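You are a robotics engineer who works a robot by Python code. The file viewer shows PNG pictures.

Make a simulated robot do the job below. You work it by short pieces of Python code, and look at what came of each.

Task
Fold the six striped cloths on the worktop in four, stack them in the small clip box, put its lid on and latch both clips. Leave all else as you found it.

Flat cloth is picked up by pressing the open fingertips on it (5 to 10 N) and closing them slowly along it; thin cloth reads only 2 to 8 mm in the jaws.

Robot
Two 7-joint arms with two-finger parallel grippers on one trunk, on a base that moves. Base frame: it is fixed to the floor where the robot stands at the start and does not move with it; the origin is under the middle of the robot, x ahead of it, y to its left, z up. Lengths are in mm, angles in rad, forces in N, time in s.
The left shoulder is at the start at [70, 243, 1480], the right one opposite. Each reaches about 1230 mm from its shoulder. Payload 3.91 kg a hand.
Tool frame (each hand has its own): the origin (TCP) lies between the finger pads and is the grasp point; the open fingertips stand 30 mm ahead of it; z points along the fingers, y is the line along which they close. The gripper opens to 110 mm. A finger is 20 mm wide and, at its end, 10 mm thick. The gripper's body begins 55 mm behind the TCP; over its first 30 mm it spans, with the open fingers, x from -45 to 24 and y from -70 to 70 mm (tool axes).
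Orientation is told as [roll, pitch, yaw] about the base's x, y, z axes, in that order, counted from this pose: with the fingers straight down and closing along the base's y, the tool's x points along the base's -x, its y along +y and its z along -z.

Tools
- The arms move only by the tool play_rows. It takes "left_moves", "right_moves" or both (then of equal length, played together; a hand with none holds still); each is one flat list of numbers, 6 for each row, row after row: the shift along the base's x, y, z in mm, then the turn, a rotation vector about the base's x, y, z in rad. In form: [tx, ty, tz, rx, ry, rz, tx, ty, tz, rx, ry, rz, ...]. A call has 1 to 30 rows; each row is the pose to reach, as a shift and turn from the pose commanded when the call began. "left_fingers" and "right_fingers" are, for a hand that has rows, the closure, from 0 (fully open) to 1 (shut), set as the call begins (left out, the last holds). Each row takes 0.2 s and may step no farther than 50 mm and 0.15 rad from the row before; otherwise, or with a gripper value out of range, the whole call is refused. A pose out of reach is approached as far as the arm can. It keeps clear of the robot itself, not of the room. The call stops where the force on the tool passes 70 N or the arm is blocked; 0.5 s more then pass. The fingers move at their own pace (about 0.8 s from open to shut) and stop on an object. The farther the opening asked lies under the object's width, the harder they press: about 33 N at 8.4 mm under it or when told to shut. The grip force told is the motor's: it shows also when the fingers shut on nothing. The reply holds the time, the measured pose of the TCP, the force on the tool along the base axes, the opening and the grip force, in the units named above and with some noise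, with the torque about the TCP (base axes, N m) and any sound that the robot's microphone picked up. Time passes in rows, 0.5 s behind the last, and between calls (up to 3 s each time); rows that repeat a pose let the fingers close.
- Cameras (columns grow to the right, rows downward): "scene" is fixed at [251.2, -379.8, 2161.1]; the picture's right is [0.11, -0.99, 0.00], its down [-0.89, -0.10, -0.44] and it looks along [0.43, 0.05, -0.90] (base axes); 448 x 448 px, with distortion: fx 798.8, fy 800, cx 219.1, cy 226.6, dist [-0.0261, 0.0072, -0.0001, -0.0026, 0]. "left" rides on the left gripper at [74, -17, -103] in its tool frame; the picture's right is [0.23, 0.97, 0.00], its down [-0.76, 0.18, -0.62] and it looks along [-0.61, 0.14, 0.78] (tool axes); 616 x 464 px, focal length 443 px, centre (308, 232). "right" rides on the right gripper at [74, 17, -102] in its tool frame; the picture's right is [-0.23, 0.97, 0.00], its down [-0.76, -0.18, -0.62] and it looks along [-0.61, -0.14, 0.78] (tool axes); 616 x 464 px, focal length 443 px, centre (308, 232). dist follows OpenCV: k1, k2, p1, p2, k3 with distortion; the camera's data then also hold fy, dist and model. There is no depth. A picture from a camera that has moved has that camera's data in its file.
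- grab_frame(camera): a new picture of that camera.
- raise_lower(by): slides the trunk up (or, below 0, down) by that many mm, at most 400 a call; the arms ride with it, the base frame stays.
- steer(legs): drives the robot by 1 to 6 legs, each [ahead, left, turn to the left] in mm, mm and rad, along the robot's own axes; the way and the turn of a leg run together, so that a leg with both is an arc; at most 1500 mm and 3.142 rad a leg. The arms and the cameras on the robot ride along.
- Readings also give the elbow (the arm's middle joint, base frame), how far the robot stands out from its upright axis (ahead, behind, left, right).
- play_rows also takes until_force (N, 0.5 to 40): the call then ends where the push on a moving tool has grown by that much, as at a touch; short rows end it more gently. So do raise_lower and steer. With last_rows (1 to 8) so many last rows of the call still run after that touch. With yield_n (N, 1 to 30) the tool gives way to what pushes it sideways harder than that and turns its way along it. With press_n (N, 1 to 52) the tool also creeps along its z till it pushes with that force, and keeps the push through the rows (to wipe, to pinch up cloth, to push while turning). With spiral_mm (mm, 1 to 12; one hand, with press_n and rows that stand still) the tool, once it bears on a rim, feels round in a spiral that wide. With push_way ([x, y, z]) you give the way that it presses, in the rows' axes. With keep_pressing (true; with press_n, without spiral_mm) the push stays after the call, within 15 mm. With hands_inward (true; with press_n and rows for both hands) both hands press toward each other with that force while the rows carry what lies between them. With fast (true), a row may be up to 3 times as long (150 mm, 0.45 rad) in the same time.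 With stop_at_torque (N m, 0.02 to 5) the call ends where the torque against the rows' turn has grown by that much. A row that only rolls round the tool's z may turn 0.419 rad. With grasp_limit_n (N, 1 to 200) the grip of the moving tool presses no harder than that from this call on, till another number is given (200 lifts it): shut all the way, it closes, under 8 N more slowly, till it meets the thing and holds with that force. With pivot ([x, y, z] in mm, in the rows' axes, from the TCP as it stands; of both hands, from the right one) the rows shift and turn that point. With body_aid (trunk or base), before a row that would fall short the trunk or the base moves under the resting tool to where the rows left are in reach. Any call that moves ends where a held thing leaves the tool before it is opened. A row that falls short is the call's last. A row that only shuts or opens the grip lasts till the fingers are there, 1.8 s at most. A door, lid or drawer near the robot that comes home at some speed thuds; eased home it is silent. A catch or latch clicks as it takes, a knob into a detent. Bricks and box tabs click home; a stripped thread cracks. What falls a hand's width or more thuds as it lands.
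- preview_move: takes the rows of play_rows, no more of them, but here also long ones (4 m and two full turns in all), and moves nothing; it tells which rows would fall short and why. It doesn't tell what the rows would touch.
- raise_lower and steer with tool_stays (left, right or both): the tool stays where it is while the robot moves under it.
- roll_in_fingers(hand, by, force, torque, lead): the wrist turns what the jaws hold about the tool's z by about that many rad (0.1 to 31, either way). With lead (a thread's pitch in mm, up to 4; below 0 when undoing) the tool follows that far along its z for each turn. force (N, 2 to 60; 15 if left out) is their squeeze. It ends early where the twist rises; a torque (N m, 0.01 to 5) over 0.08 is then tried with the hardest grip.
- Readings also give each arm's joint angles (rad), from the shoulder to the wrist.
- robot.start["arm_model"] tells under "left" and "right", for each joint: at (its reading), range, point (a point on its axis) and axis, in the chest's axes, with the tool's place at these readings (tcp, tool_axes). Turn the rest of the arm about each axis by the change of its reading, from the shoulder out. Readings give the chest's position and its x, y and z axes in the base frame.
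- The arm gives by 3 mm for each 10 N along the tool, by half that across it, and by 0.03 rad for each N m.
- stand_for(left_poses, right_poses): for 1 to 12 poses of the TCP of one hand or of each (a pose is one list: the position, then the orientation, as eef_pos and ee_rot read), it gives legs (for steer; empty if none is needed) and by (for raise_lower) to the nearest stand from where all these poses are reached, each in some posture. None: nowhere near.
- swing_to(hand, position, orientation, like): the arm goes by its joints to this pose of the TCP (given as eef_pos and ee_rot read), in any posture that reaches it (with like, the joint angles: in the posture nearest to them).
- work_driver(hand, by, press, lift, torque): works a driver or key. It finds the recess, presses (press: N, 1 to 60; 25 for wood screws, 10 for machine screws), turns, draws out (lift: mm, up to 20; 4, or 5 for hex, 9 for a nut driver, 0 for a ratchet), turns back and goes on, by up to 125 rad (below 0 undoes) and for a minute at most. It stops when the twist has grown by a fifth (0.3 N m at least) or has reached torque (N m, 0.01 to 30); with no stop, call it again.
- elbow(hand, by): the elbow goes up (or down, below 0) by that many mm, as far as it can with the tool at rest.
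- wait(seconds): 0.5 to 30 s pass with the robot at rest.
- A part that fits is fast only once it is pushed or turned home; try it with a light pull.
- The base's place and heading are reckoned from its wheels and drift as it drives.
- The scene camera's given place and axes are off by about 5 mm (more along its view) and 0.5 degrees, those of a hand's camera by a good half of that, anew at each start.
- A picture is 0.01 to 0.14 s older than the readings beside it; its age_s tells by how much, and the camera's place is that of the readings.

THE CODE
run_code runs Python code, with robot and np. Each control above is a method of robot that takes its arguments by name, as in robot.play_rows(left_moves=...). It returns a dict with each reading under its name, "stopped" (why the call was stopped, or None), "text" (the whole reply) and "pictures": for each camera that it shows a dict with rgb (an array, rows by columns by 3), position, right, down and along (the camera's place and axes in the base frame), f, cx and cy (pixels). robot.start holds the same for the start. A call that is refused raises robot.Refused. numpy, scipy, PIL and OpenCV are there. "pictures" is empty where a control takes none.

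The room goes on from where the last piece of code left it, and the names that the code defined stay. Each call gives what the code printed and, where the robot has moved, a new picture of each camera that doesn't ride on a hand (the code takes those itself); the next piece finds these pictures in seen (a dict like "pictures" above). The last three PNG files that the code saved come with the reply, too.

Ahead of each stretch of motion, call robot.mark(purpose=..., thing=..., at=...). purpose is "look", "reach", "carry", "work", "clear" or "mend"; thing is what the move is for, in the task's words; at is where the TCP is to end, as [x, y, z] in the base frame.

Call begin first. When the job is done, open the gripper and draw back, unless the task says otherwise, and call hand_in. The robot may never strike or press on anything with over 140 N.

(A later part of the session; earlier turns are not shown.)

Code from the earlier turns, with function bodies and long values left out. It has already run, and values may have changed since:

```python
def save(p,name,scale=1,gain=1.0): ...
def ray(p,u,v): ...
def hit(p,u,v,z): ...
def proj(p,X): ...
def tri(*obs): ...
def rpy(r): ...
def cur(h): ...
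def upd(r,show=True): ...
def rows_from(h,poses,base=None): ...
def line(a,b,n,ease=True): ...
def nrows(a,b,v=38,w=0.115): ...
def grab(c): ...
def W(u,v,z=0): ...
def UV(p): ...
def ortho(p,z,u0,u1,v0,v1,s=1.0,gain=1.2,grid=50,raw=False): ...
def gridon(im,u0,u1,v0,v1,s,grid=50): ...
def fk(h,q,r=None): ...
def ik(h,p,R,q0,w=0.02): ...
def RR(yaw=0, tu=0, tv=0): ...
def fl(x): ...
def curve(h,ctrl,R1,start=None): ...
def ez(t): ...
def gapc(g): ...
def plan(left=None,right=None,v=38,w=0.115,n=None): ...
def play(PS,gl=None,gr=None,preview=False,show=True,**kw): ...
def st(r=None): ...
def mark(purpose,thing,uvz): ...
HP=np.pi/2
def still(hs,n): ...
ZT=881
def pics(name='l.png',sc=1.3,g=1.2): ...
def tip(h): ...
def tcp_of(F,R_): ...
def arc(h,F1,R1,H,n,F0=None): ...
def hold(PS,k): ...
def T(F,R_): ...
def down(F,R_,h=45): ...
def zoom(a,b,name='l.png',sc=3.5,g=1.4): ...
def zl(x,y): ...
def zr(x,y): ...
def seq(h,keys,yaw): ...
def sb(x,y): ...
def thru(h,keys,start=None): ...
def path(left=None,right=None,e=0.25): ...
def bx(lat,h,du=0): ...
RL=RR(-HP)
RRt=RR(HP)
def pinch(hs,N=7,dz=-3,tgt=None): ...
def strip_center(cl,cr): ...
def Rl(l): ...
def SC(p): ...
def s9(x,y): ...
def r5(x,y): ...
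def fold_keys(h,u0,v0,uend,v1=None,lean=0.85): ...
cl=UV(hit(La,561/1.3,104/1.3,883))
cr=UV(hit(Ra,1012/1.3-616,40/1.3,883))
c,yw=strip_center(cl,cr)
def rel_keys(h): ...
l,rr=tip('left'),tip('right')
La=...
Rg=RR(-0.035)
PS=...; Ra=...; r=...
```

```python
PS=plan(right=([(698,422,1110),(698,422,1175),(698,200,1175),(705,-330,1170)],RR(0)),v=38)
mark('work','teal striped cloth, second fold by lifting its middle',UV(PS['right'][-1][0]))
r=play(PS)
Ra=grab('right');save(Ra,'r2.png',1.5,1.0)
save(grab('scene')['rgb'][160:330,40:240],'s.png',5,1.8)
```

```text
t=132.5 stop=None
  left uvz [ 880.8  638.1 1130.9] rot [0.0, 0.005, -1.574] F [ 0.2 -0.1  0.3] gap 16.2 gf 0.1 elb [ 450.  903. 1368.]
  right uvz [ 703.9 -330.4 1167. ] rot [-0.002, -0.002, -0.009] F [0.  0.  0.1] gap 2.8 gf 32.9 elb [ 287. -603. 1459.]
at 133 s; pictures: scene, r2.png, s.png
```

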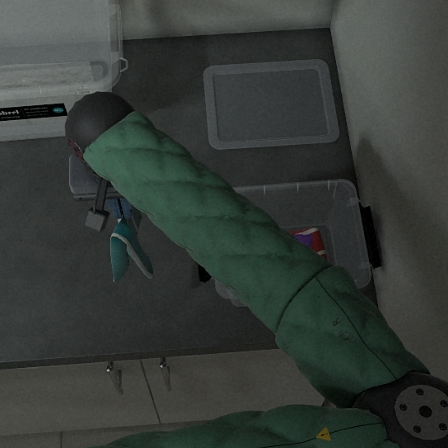

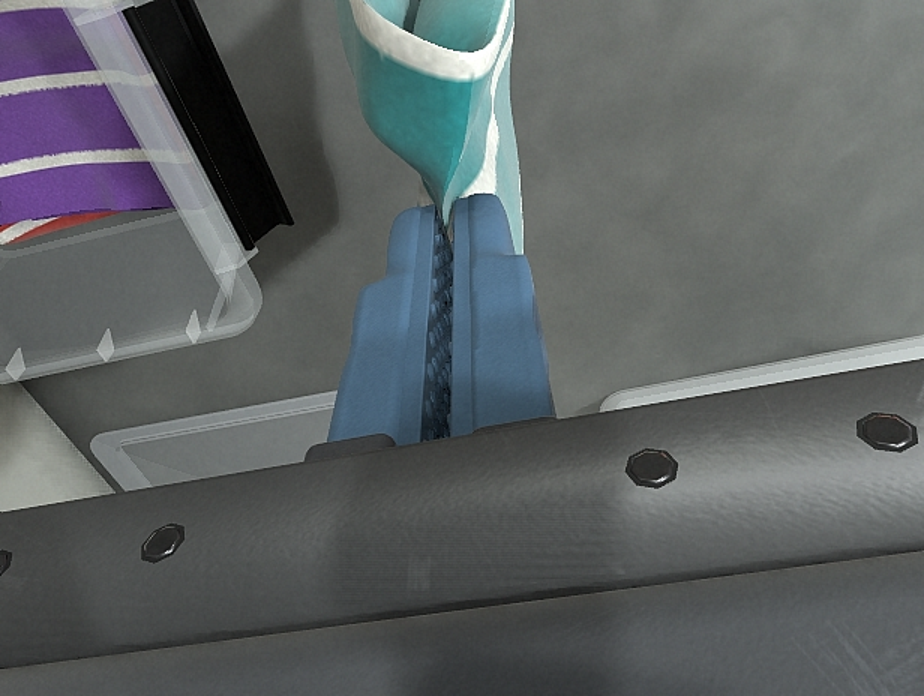

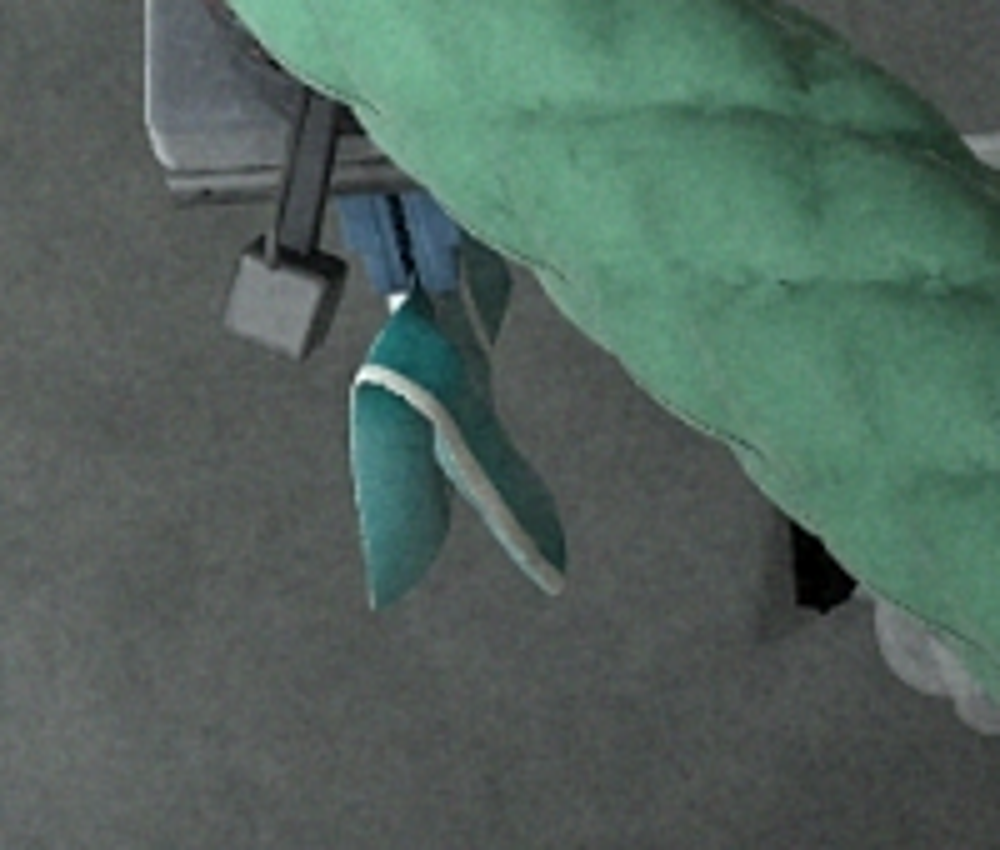

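```python
def b2(lat,h): return bx(lat,h,-2)
keys=[(b2(128,262),Rl(0),36),(b2(85,235),Rl(0),28),(b2(88,160),Rl(0),26),(b2(86,128),Rl(0),18),(b2(58,122),Rl(-.03),18),(b2(25,106),Rl(-.07),18),(b2(-5,82),Rl(-.1),18),(b2(-34,48),Rl(-.12),15)]
PS=path(right=keys);print(len(PS['right']))
if 'every row' in play(PS,preview=True):
    mark('carry','teal striped cloth into the small clip box',UV(PS['right'][-1][0]))
    r=play(PS)
    Ra=grab('right');save(Ra,'r.png',1.5,1.1)
    save(grab('scene')['rgb'][165:320,185:395],'s.png',5,2)
    save(ortho(Ra,903,600,860,-720,-420,3,1.1,grid=20),'a.png')
```

```text
19
every row is in reach
t=139.0 stop=None
  left uvz [ 880.9  637.4 1130.9] rot [0.0, 0.007, -1.574] F [ 0.1 -0.1  0.4] gap 16.2 gf 0.1 elb [ 450.  903. 1368.]
  right uvz [ 709.3 -617.   960.9] rot [0.122, -0.003, 0.002] F [0.  0.1 0.2] gap 2.8 gf 32.4 elb [ 288. -601. 1436.]
at 139 s; pictures: scene, r.png, s.png, a.png
```

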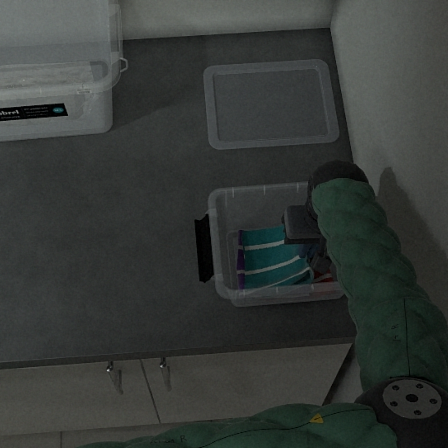

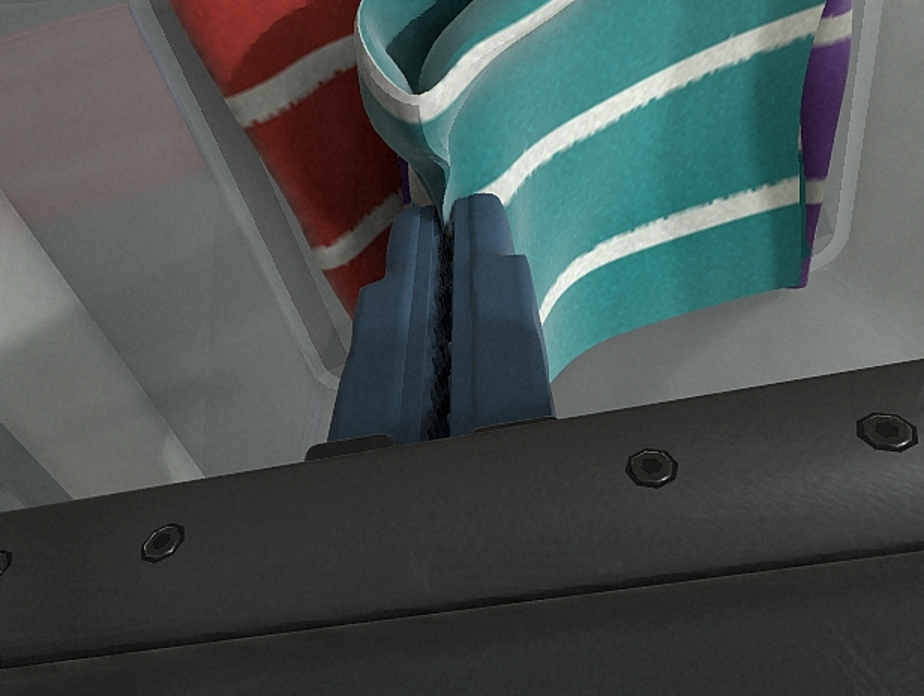

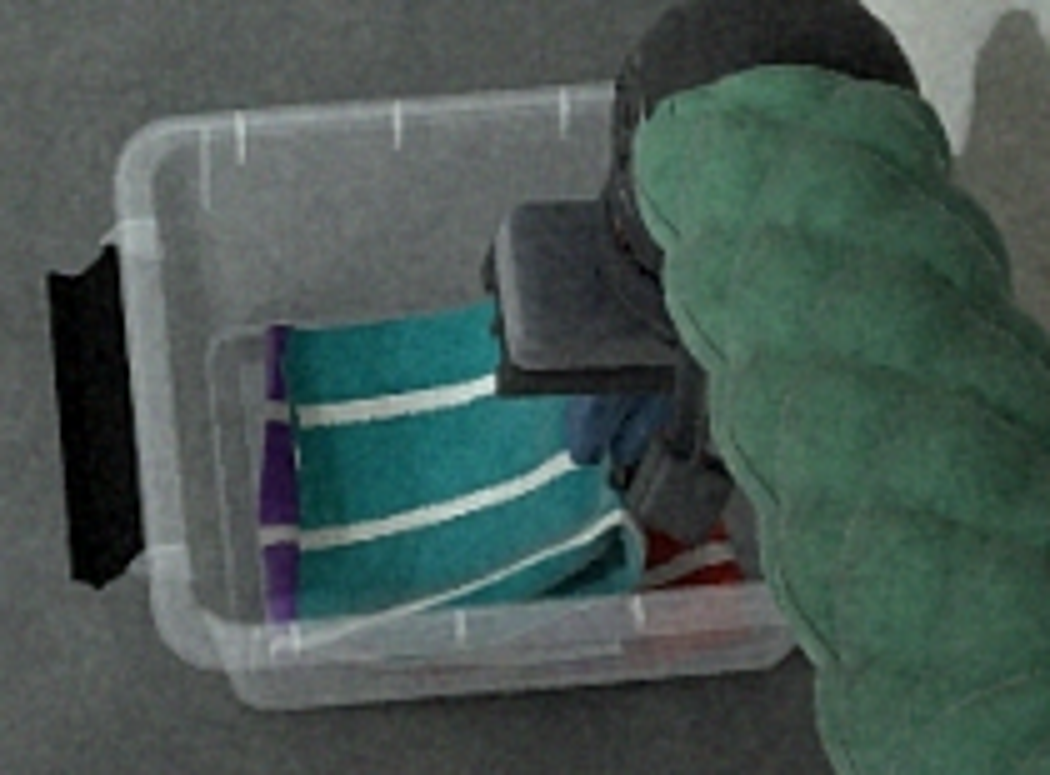

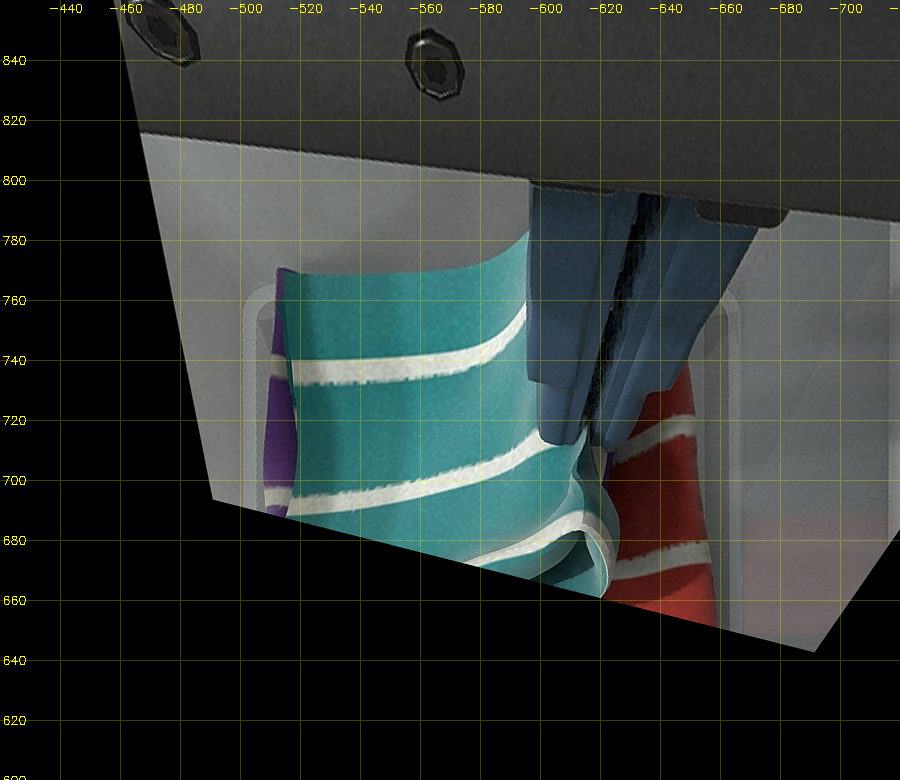

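```python
PS=path(right=[(b2(-40,45),Rl(-.1),8)]);r=play(PS,show=False)
PS=hold(path(right=[(b2(-46,66),Rl(-.08),15),(bx(-35,135,-25),Rl(0),35),(bx(10,190,-55),RR(0.1),35)]),2)
mark('clear','teal striped cloth',UV(PS['right'][-1][0]))
r=play(PS,gr=60)
Ra=grab('right');save(Ra,'r.png',2,1.1)
save(ortho(Ra,905,600,860,-720,-420,3,1.1,grid=20),'a.png')
```

```text
t=143.0 stop=None
  left uvz [ 880.9  637.5 1130.9] rot [0.0, 0.007, -1.574] F [0.1 0.1 0.2] gap 16.2 gf 0.0 elb [ 450.  903. 1368.]
  right uvz [ 655.5 -568.7 1103.2] rot [0.0, 0.002, 0.1] F [-0.2  0.   0.1] gap 59.8 gf 0.0 elb [ 198. -605. 1514.]
at 143 s; pictures: scene, r.png, a.png
```

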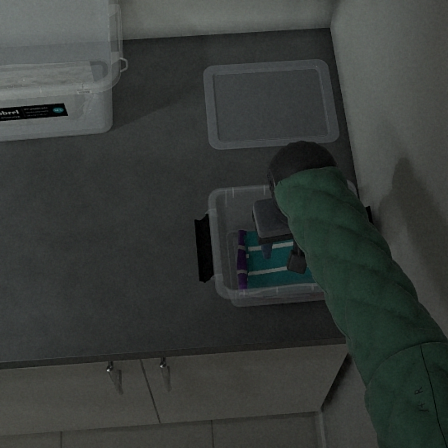

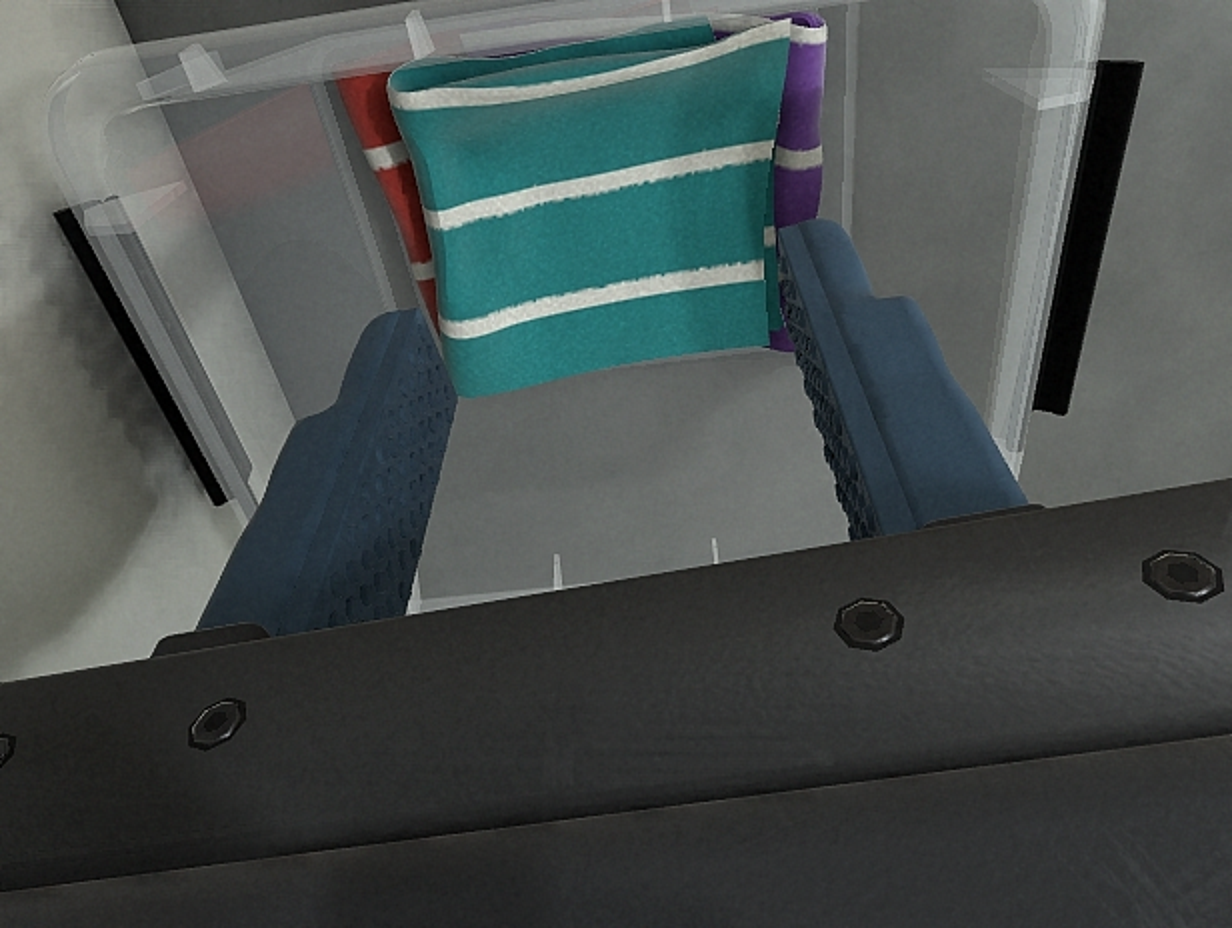

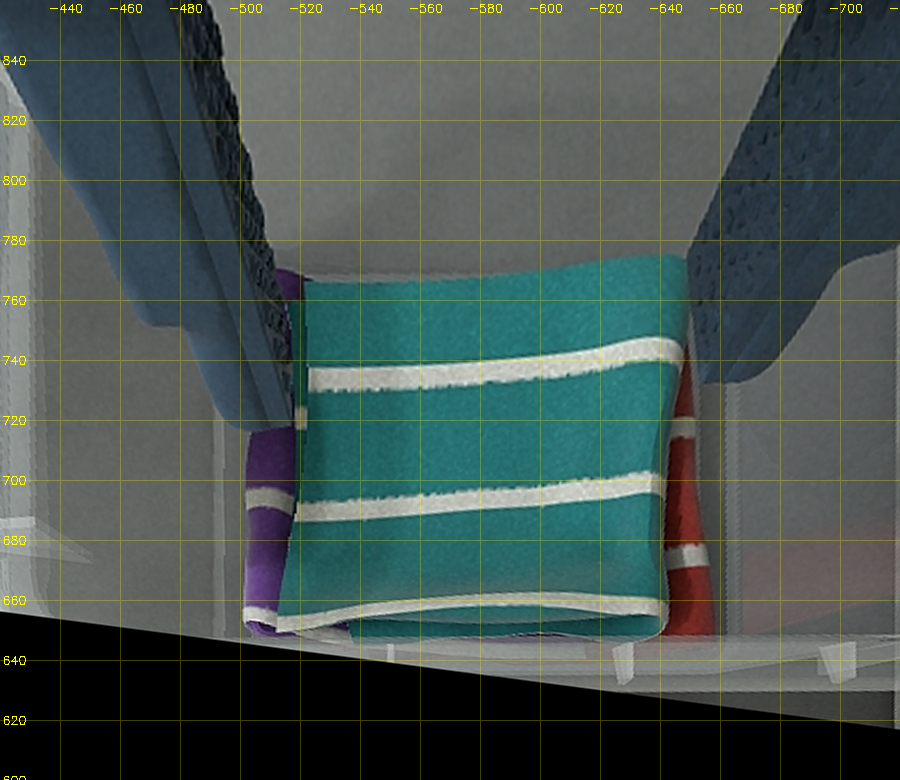

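```python
RLo=RR(-HP,tv=0.18)
PS=plan(left=([T((936,604,965),RLo)],RLo),right=([(700,-100,1180),(900,430,1150),T((936,478,965),RRt)],RRt),v=39)
print(len(PS['left']))
if 'every row' in play(PS,preview=True):
    mark('reach','orange striped cloth, near corners',UV(PS['right'][-1][0]))
    r=play(PS,gl=32,gr=45)
    La,Ra=pics()
    save(grab('scene')['rgb'][165:320,185:395],'s.png',5,2)
    save(np.hstack([ortho(La,ZT,870,1090,500,660,4,grid=20),ortho(Ra,ZT,870,1090,420,600,4,1.0,grid=20)]),'a.png')
```

```text
29
every row is in reach
t=150.0 stop=None
  left uvz [936.  611.9 993.4] rot [-0.005, -0.187, -1.569] F [ 0.2 -0.   0.4] gap 32.2 gf 0.1 elb [ 489.  861. 1301.]
  right uvz [936.6 478.4 993.7] rot [-0.002, -0.002, 1.573] F [-0.2  0.2  0.3] gap 44.8 gf 0.0 elb [ 719.   21. 1269.]
at 150 s; pictures: scene, l.png, s.png, a.png
```

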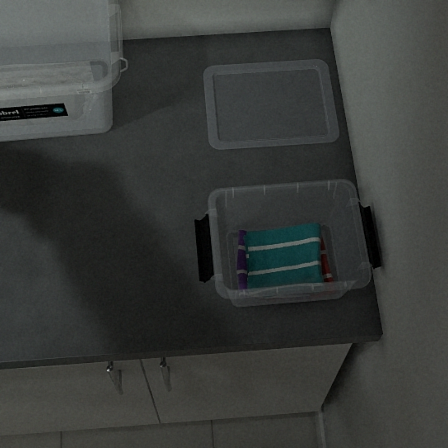

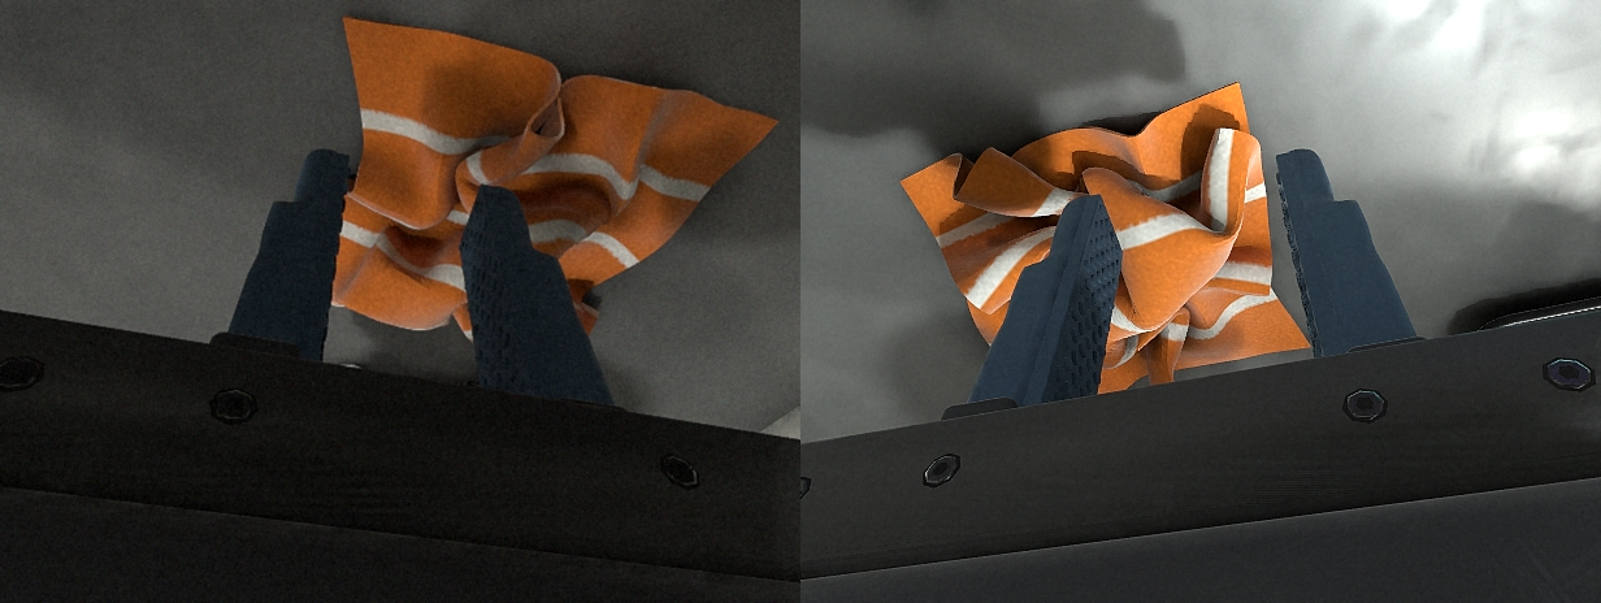

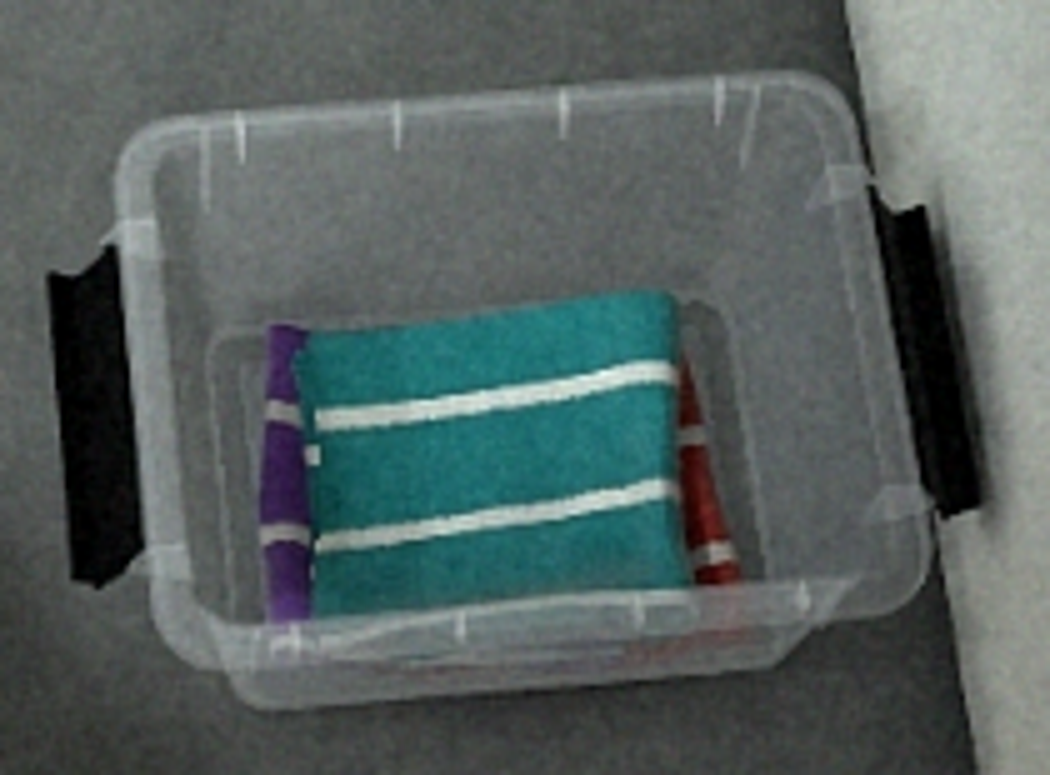

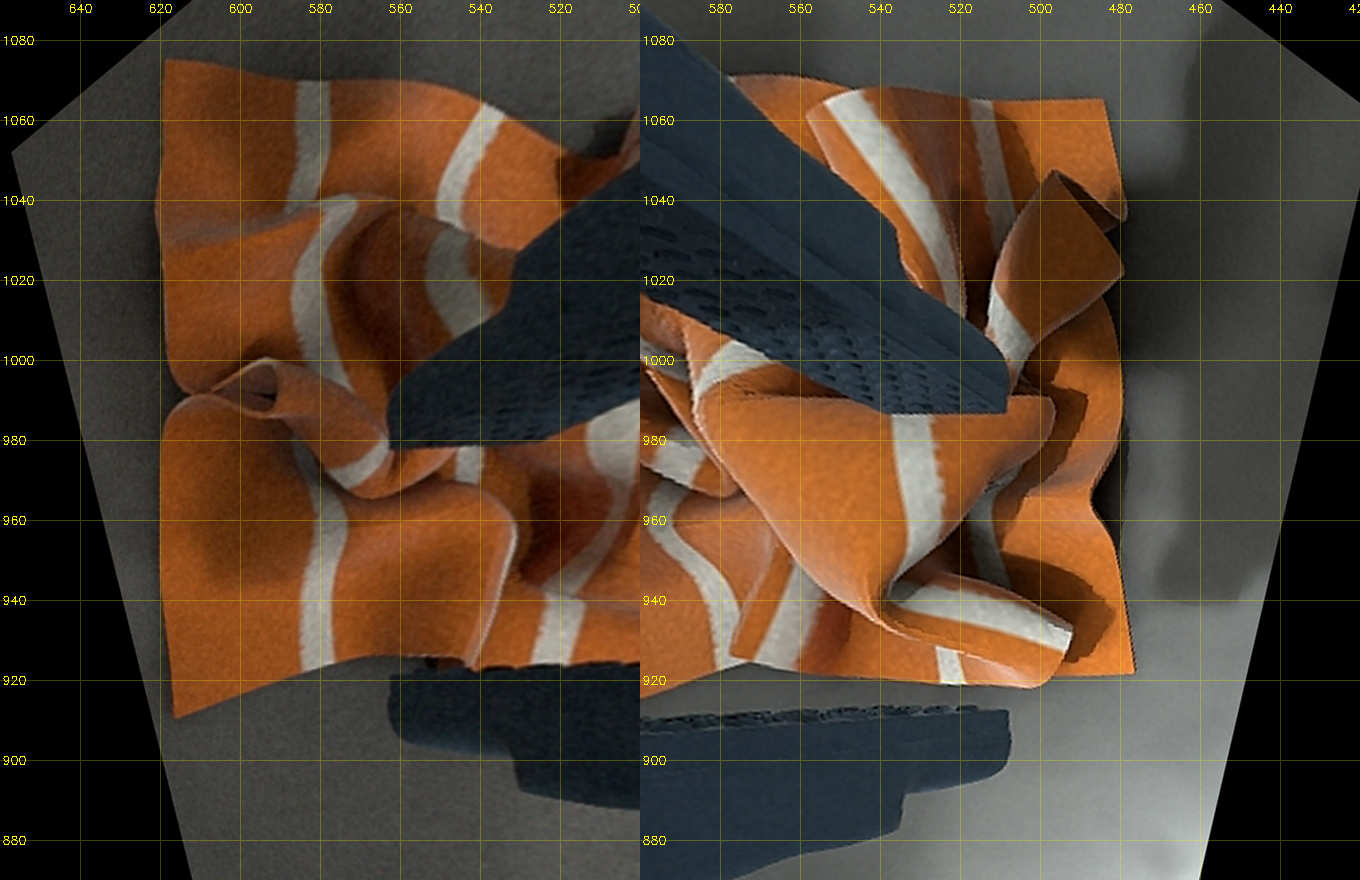

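```python
RLo=RR(-HP,tv=0.12)
PS=plan(left=down((922,602,889),RLo,30),right=down((926,474.5,888),RRt,30),n=5)
mark('reach','orange striped cloth, near corners',UV(PS['right'][-1][0]))
r=play(PS,gl=0,gr=0,show=False)
def press(hs,N=5,dz=-3):
    r=play({h:[(cur(h)[0]+[0,0,dz],cur(h)[1])]*4 for h in hs},press_n=N,show=False)
    if min(r[h+'_wrist_force'][2] for h in hs)<0.6*N: r=play(still(hs,3),press_n=N,show=False)
    st(r);return r
r=press(('left','right'))
La,Ra=grab('left'),grab('right');zoom(La,Ra,g=1.2)
```

```text
t=152.6 stop=None
  left uvz [922.1 604.4 912.1] rot [0.002, -0.117, -1.573] F [-0.2  0.   6.2] gap 0.0 gf 16.4 elb [ 494.  845. 1272.]
  right uvz [925.4 474.4 911.8] rot [0.0, 0.005, 1.573] F [ 0.1 -0.   4.3] gap 1.6 gf 32.5 elb [ 699.   36. 1232.]
at 153 s; pictures: scene, l.png
```

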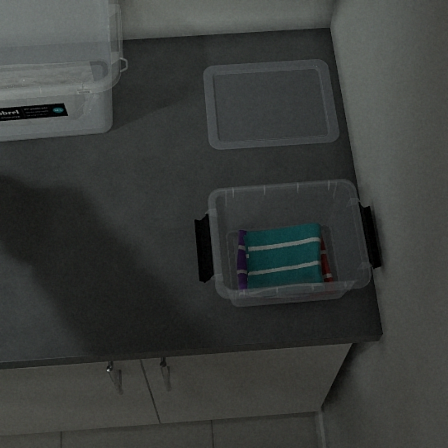

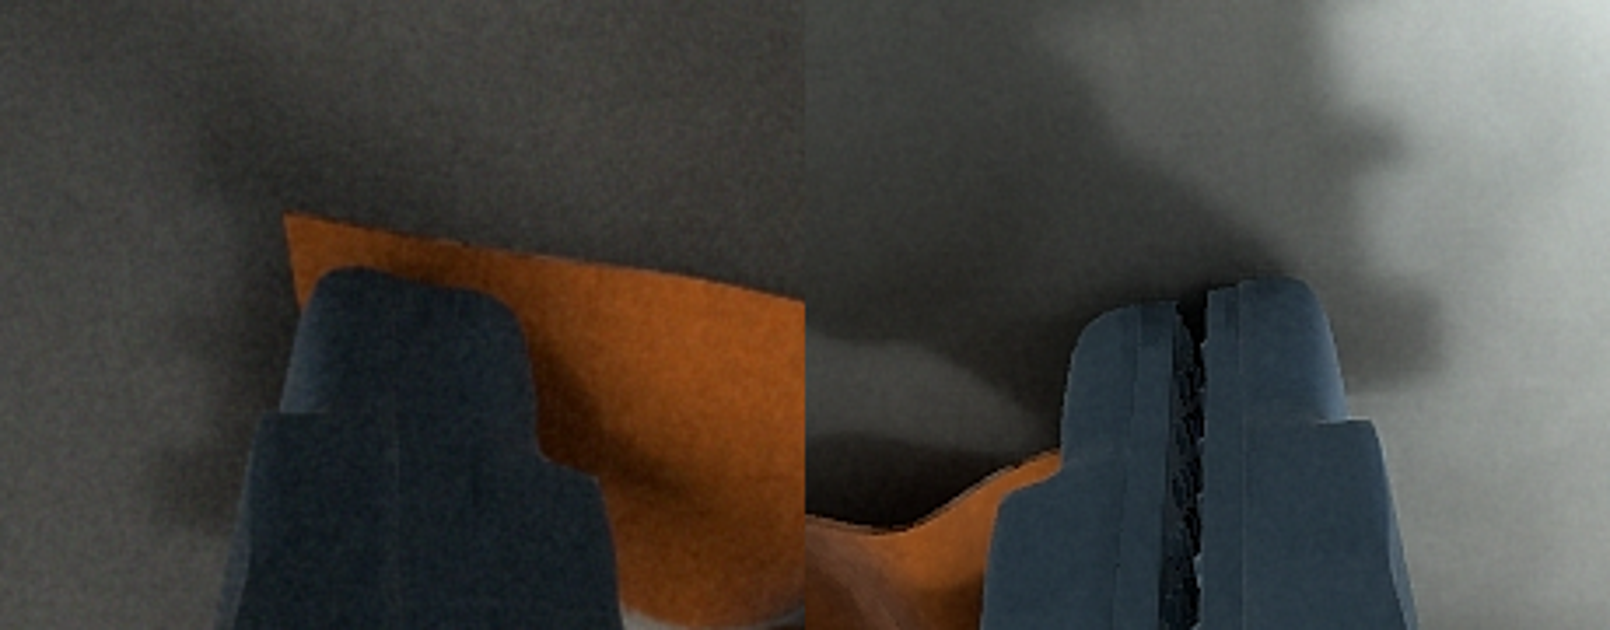

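```python
mark('work','orange striped cloth, spread it',(925,474,912))
r=play(still(('right',),2),gr=13,press_n=5)
Ra=grab('right');save(Ra['rgb'][60:320,150:450],'r.png',4,1.6)
```

```text
t=153.9 stop=None
  left uvz [922.3 604.5 912.1] rot [0.002, -0.115, -1.573] F [-1.3 -0.1  7.2] gap 0.0 gf 16.1 elb [ 495.  844. 1272.]
  right uvz [925.6 474.6 911.7] rot [0.0, 0.005, 1.573] F [-1.  -0.3  4.8] gap 12.2 gf 0.1 elb [ 699.   36. 1232.]
at 154 s; pictures: scene, r.png
```

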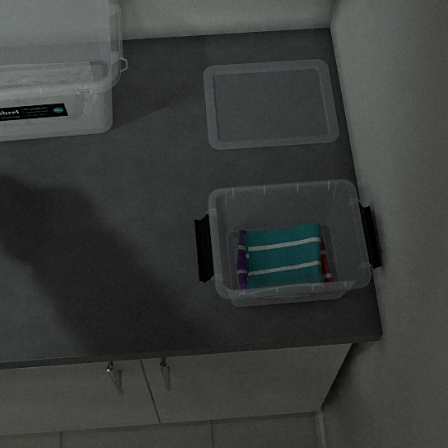

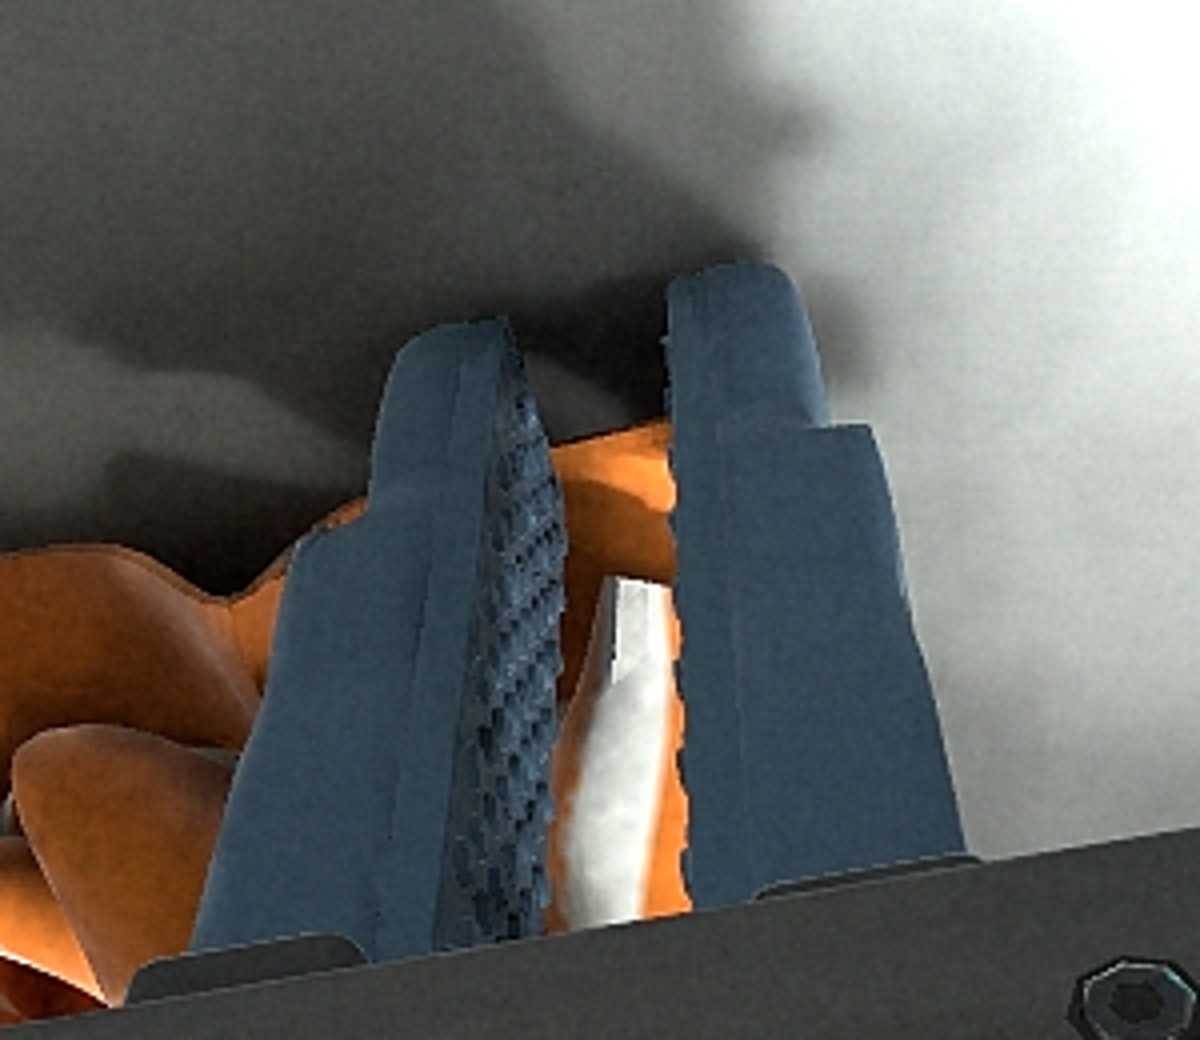

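```python
def slide(left=None,right=None,N=5,step=18,**kw):
    K={}
    for h,pts in(('left',left),('right',right)):
        if pts is not None:
            z=tip(h)[2];K[h]=[((p[0],p[1],z),p[2] if len(p)>2 else cur(h)[1],step) for p in pts]
    PS=path(**K)
    return play(PS,press_n=N,**kw)
mark('work','orange striped cloth, spread it',(630,280,912))
r=slide(left=[(885,582),(830,562)],right=[(885,440),(830,392)],step=16)
La,Ra=pics()
```

```text
t=156.0 stop=None
  left uvz [829.9 565.8 912.1] rot [0.004, -0.115, -1.573] F [ 1.1 -0.2  6.3] gap 0.0 gf 16.4 elb [ 449.  873. 1279.]
  right uvz [830.6 392.3 911.6] rot [-0.003, 0.002, 1.572] F [0.8 0.9 4.7] gap 12.4 gf 0.0 elb [ 694.  -86. 1206.]
at 156 s; pictures: scene, l.png
```

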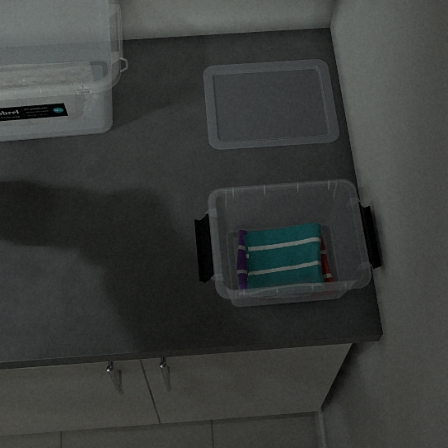

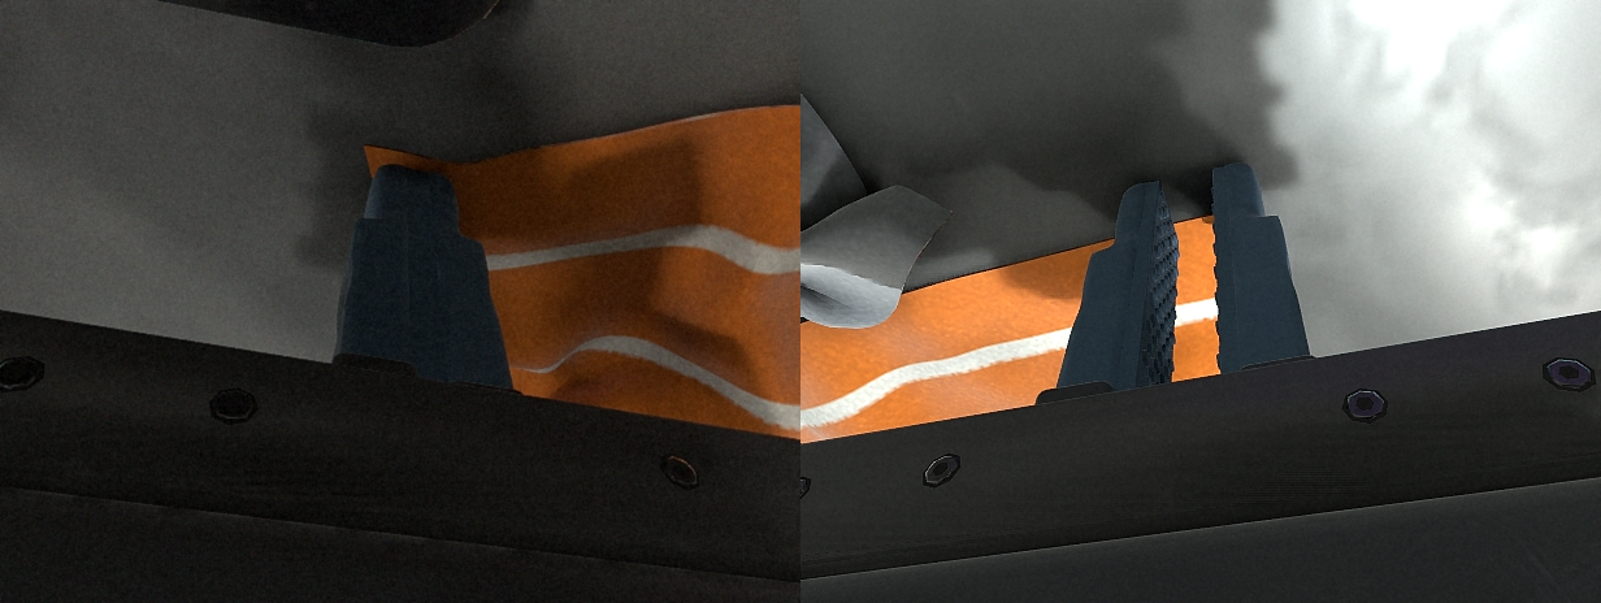

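```python
r=slide(left=[(760,568),(700,566),(622,556)],right=[(760,376),(700,343),(626,318)],step=20)
La,Ra=pics()
```

```text
t=158.8 stop=None
  left uvz [621.2 559.5 912.2] rot [0.007, -0.115, -1.573] F [ 1.3 -0.7  4.8] gap 0.0 gf 16.1 elb [ 339.  931. 1332.]
  right uvz [625.4 317.5 911.5] rot [-0.003, 0.002, 1.572] F [0.6 0.9 5.5] gap 12.4 gf 0.1 elb [ 646. -183. 1158.]
at 159 s; pictures: scene, l.png
```

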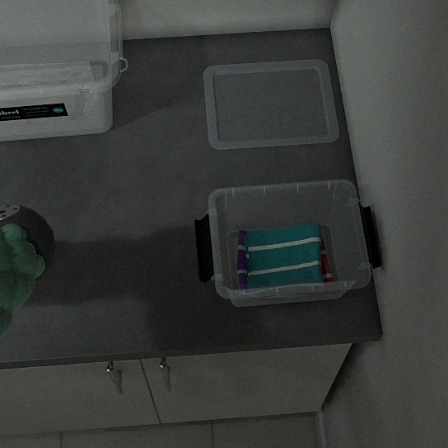

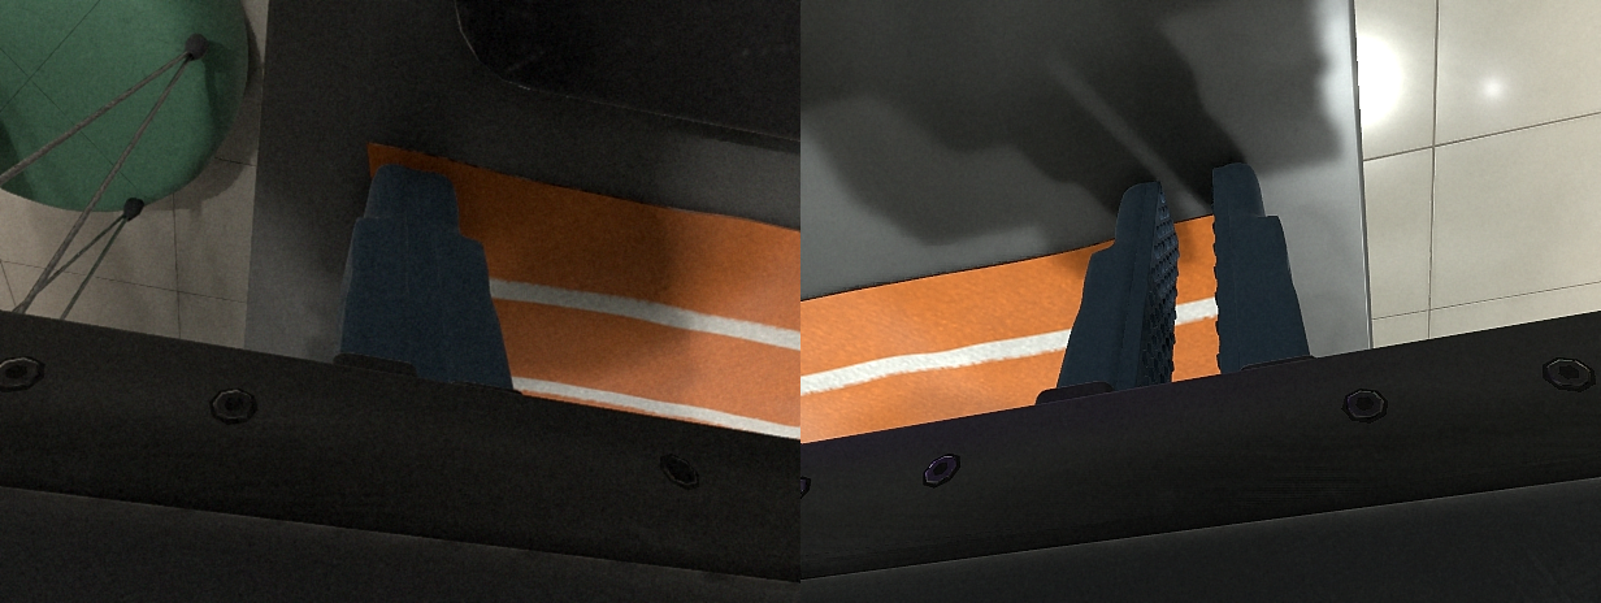

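```python
PS=plan(left=([(622,558,1000),(745,600,1110)],RL),right=([(626,318,1000),(745,285,1110)],RRt))
mark('reach','orange striped cloth, ends of the middle line',(745,285,1110))
r=play(PS)
La,Ra=pics()
save(np.hstack([ortho(La,ZT,580,1080,260,640,2),ortho(Ra,ZT,580,1080,260,640,2,1.0)]),'a.png')
```

```text
t=161.3 stop=None
  left uvz [ 745.5  599.9 1108.2] rot [0.002, -0.002, -1.571] F [0.2 0.1 0.3] gap 0.0 gf 16.0 elb [ 372.  933. 1379.]
  right uvz [ 744.9  284.5 1106.2] rot [0.002, 0.003, 1.564] F [-0.4  0.2  0.1] gap 12.4 gf 0.0 elb [ 702. -218. 1269.]
at 161 s; pictures: scene, l.png, a.png
```

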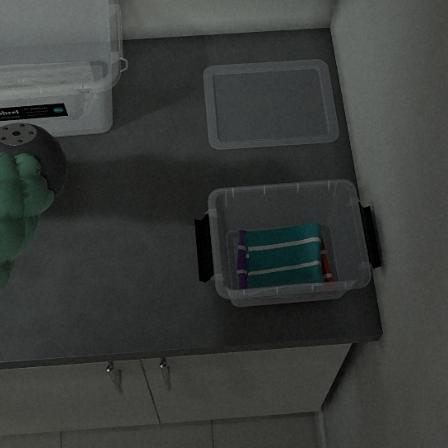

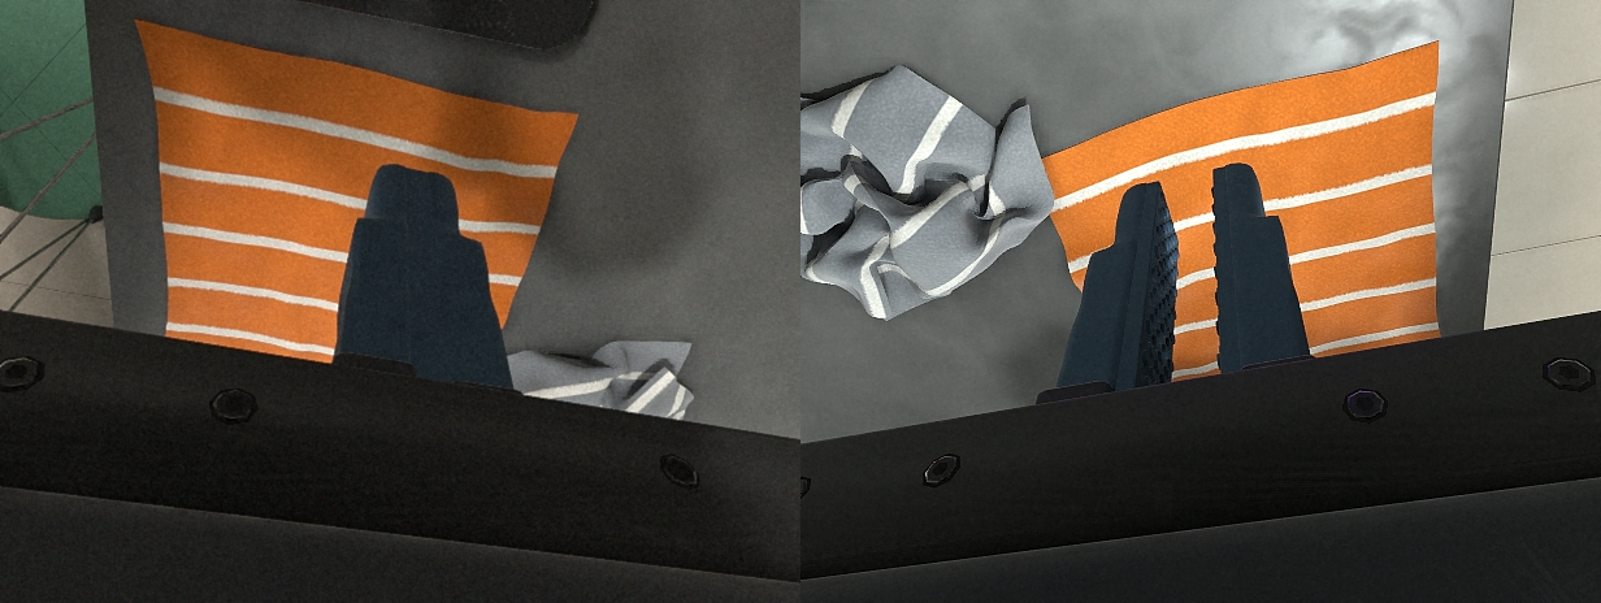

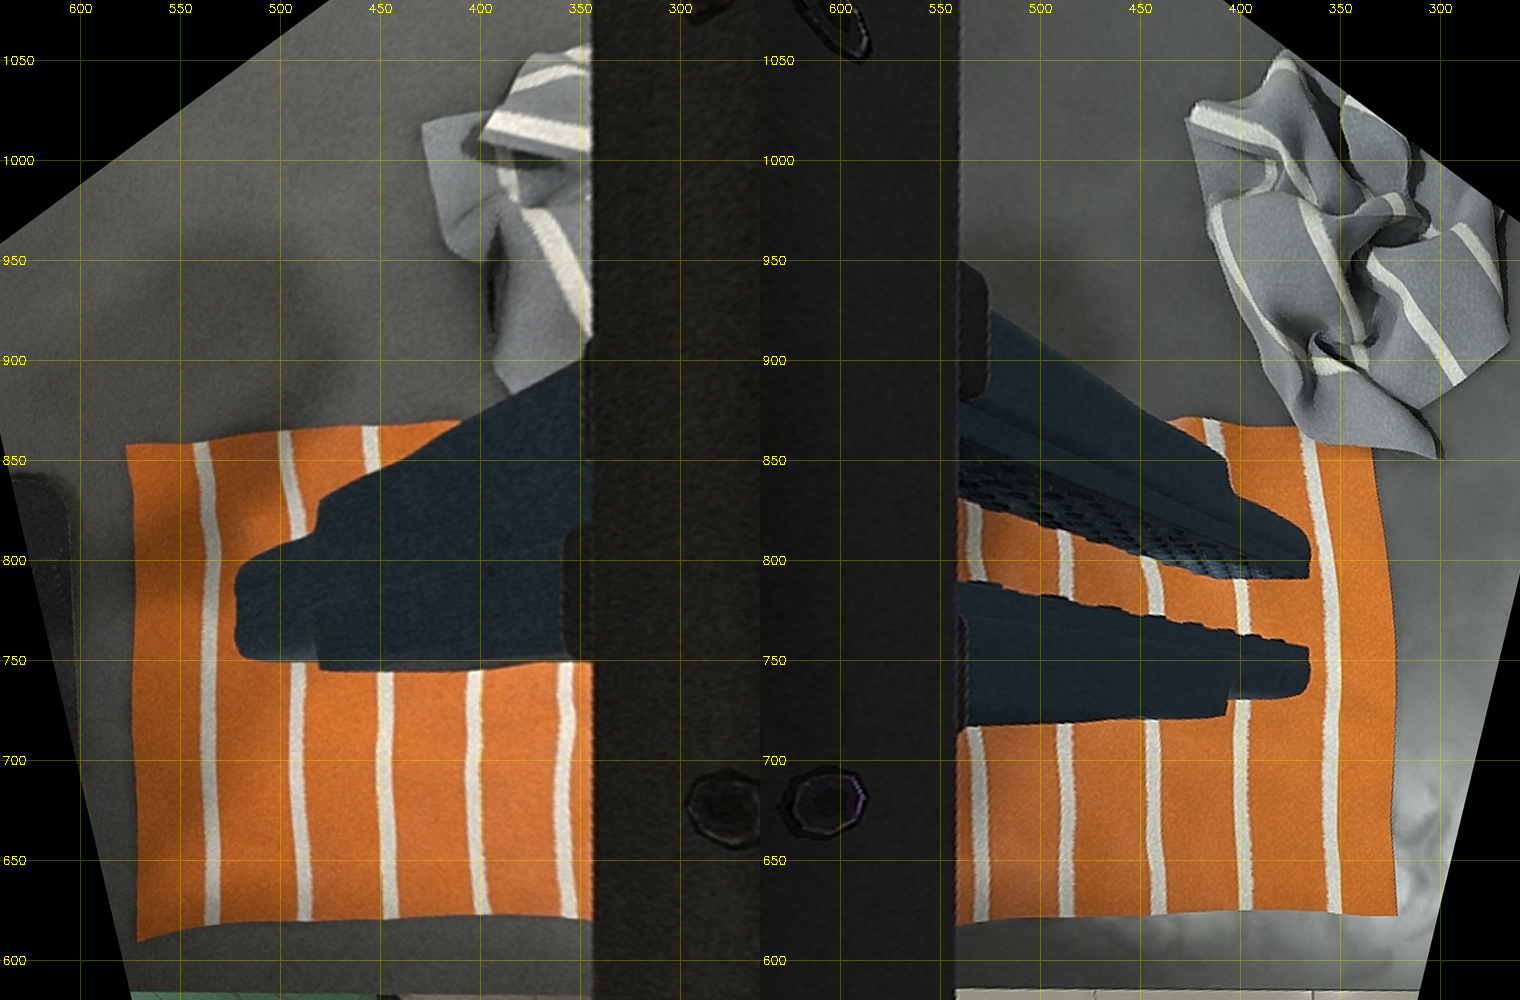

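```python
PS=plan(left=down((736,552,889),RL,60),right=down((744.5,344,889),RRt,60),n=7)
mark('reach','orange striped cloth, ends of the middle line',UV(PS['right'][-1][0]))
r=play(PS,gl=32,gr=32,show=False)
mark('work','orange striped cloth, pinch the middle line',(744.5,344,911))
r=pinch(('left','right'))
if min(r['left_finger_gap'],r['right_finger_gap'])>1.7:
    l,rr=tip('left'),tip('right')
    PS=path(left=fold_keys('left',l[0],l[1],652,l[1]),right=fold_keys('right',rr[0],rr[1],658,rr[1]));print(len(PS['left']))
    if 'every row' in play(PS,preview=True):
        mark('work','orange striped cloth, first fold',UV(PS['right'][-1][0]))
        r=play(PS)
La,Ra=pics()
```

```text
press [5.5, 8.7]
t=166.6 stop=None
  left uvz [737.4 551.8 911.4] rot [-0.002, -0.002, -1.566] F [-0.4  0.4  7.3] gap 2.2 gf 25.0 elb [ 410.  891. 1282.]
  right uvz [745.1 344.6 911.7] rot [0.0, -0.002, 1.573] F [-0.7  0.1  7. ] gap 2.0 gf 33.0 elb [ 670. -150. 1182.]
17
every row is in reach
t=170.4 stop=None
  left uvz [625.3 551.8 916.3] rot [0.848, 0.003, -1.569] F [ 0.3 -0.3  0.2] gap 2.2 gf 25.3 elb [ 291.  930. 1309.]
  right uvz [631.7 344.6 917.3] rot [-0.848, 0.0, 1.572] F [ 0.8 -1.2  0.4] gap 2.0 gf 32.9 elb [ 665. -111. 1166.]
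at 171 s; pictures: scene, l.png
```

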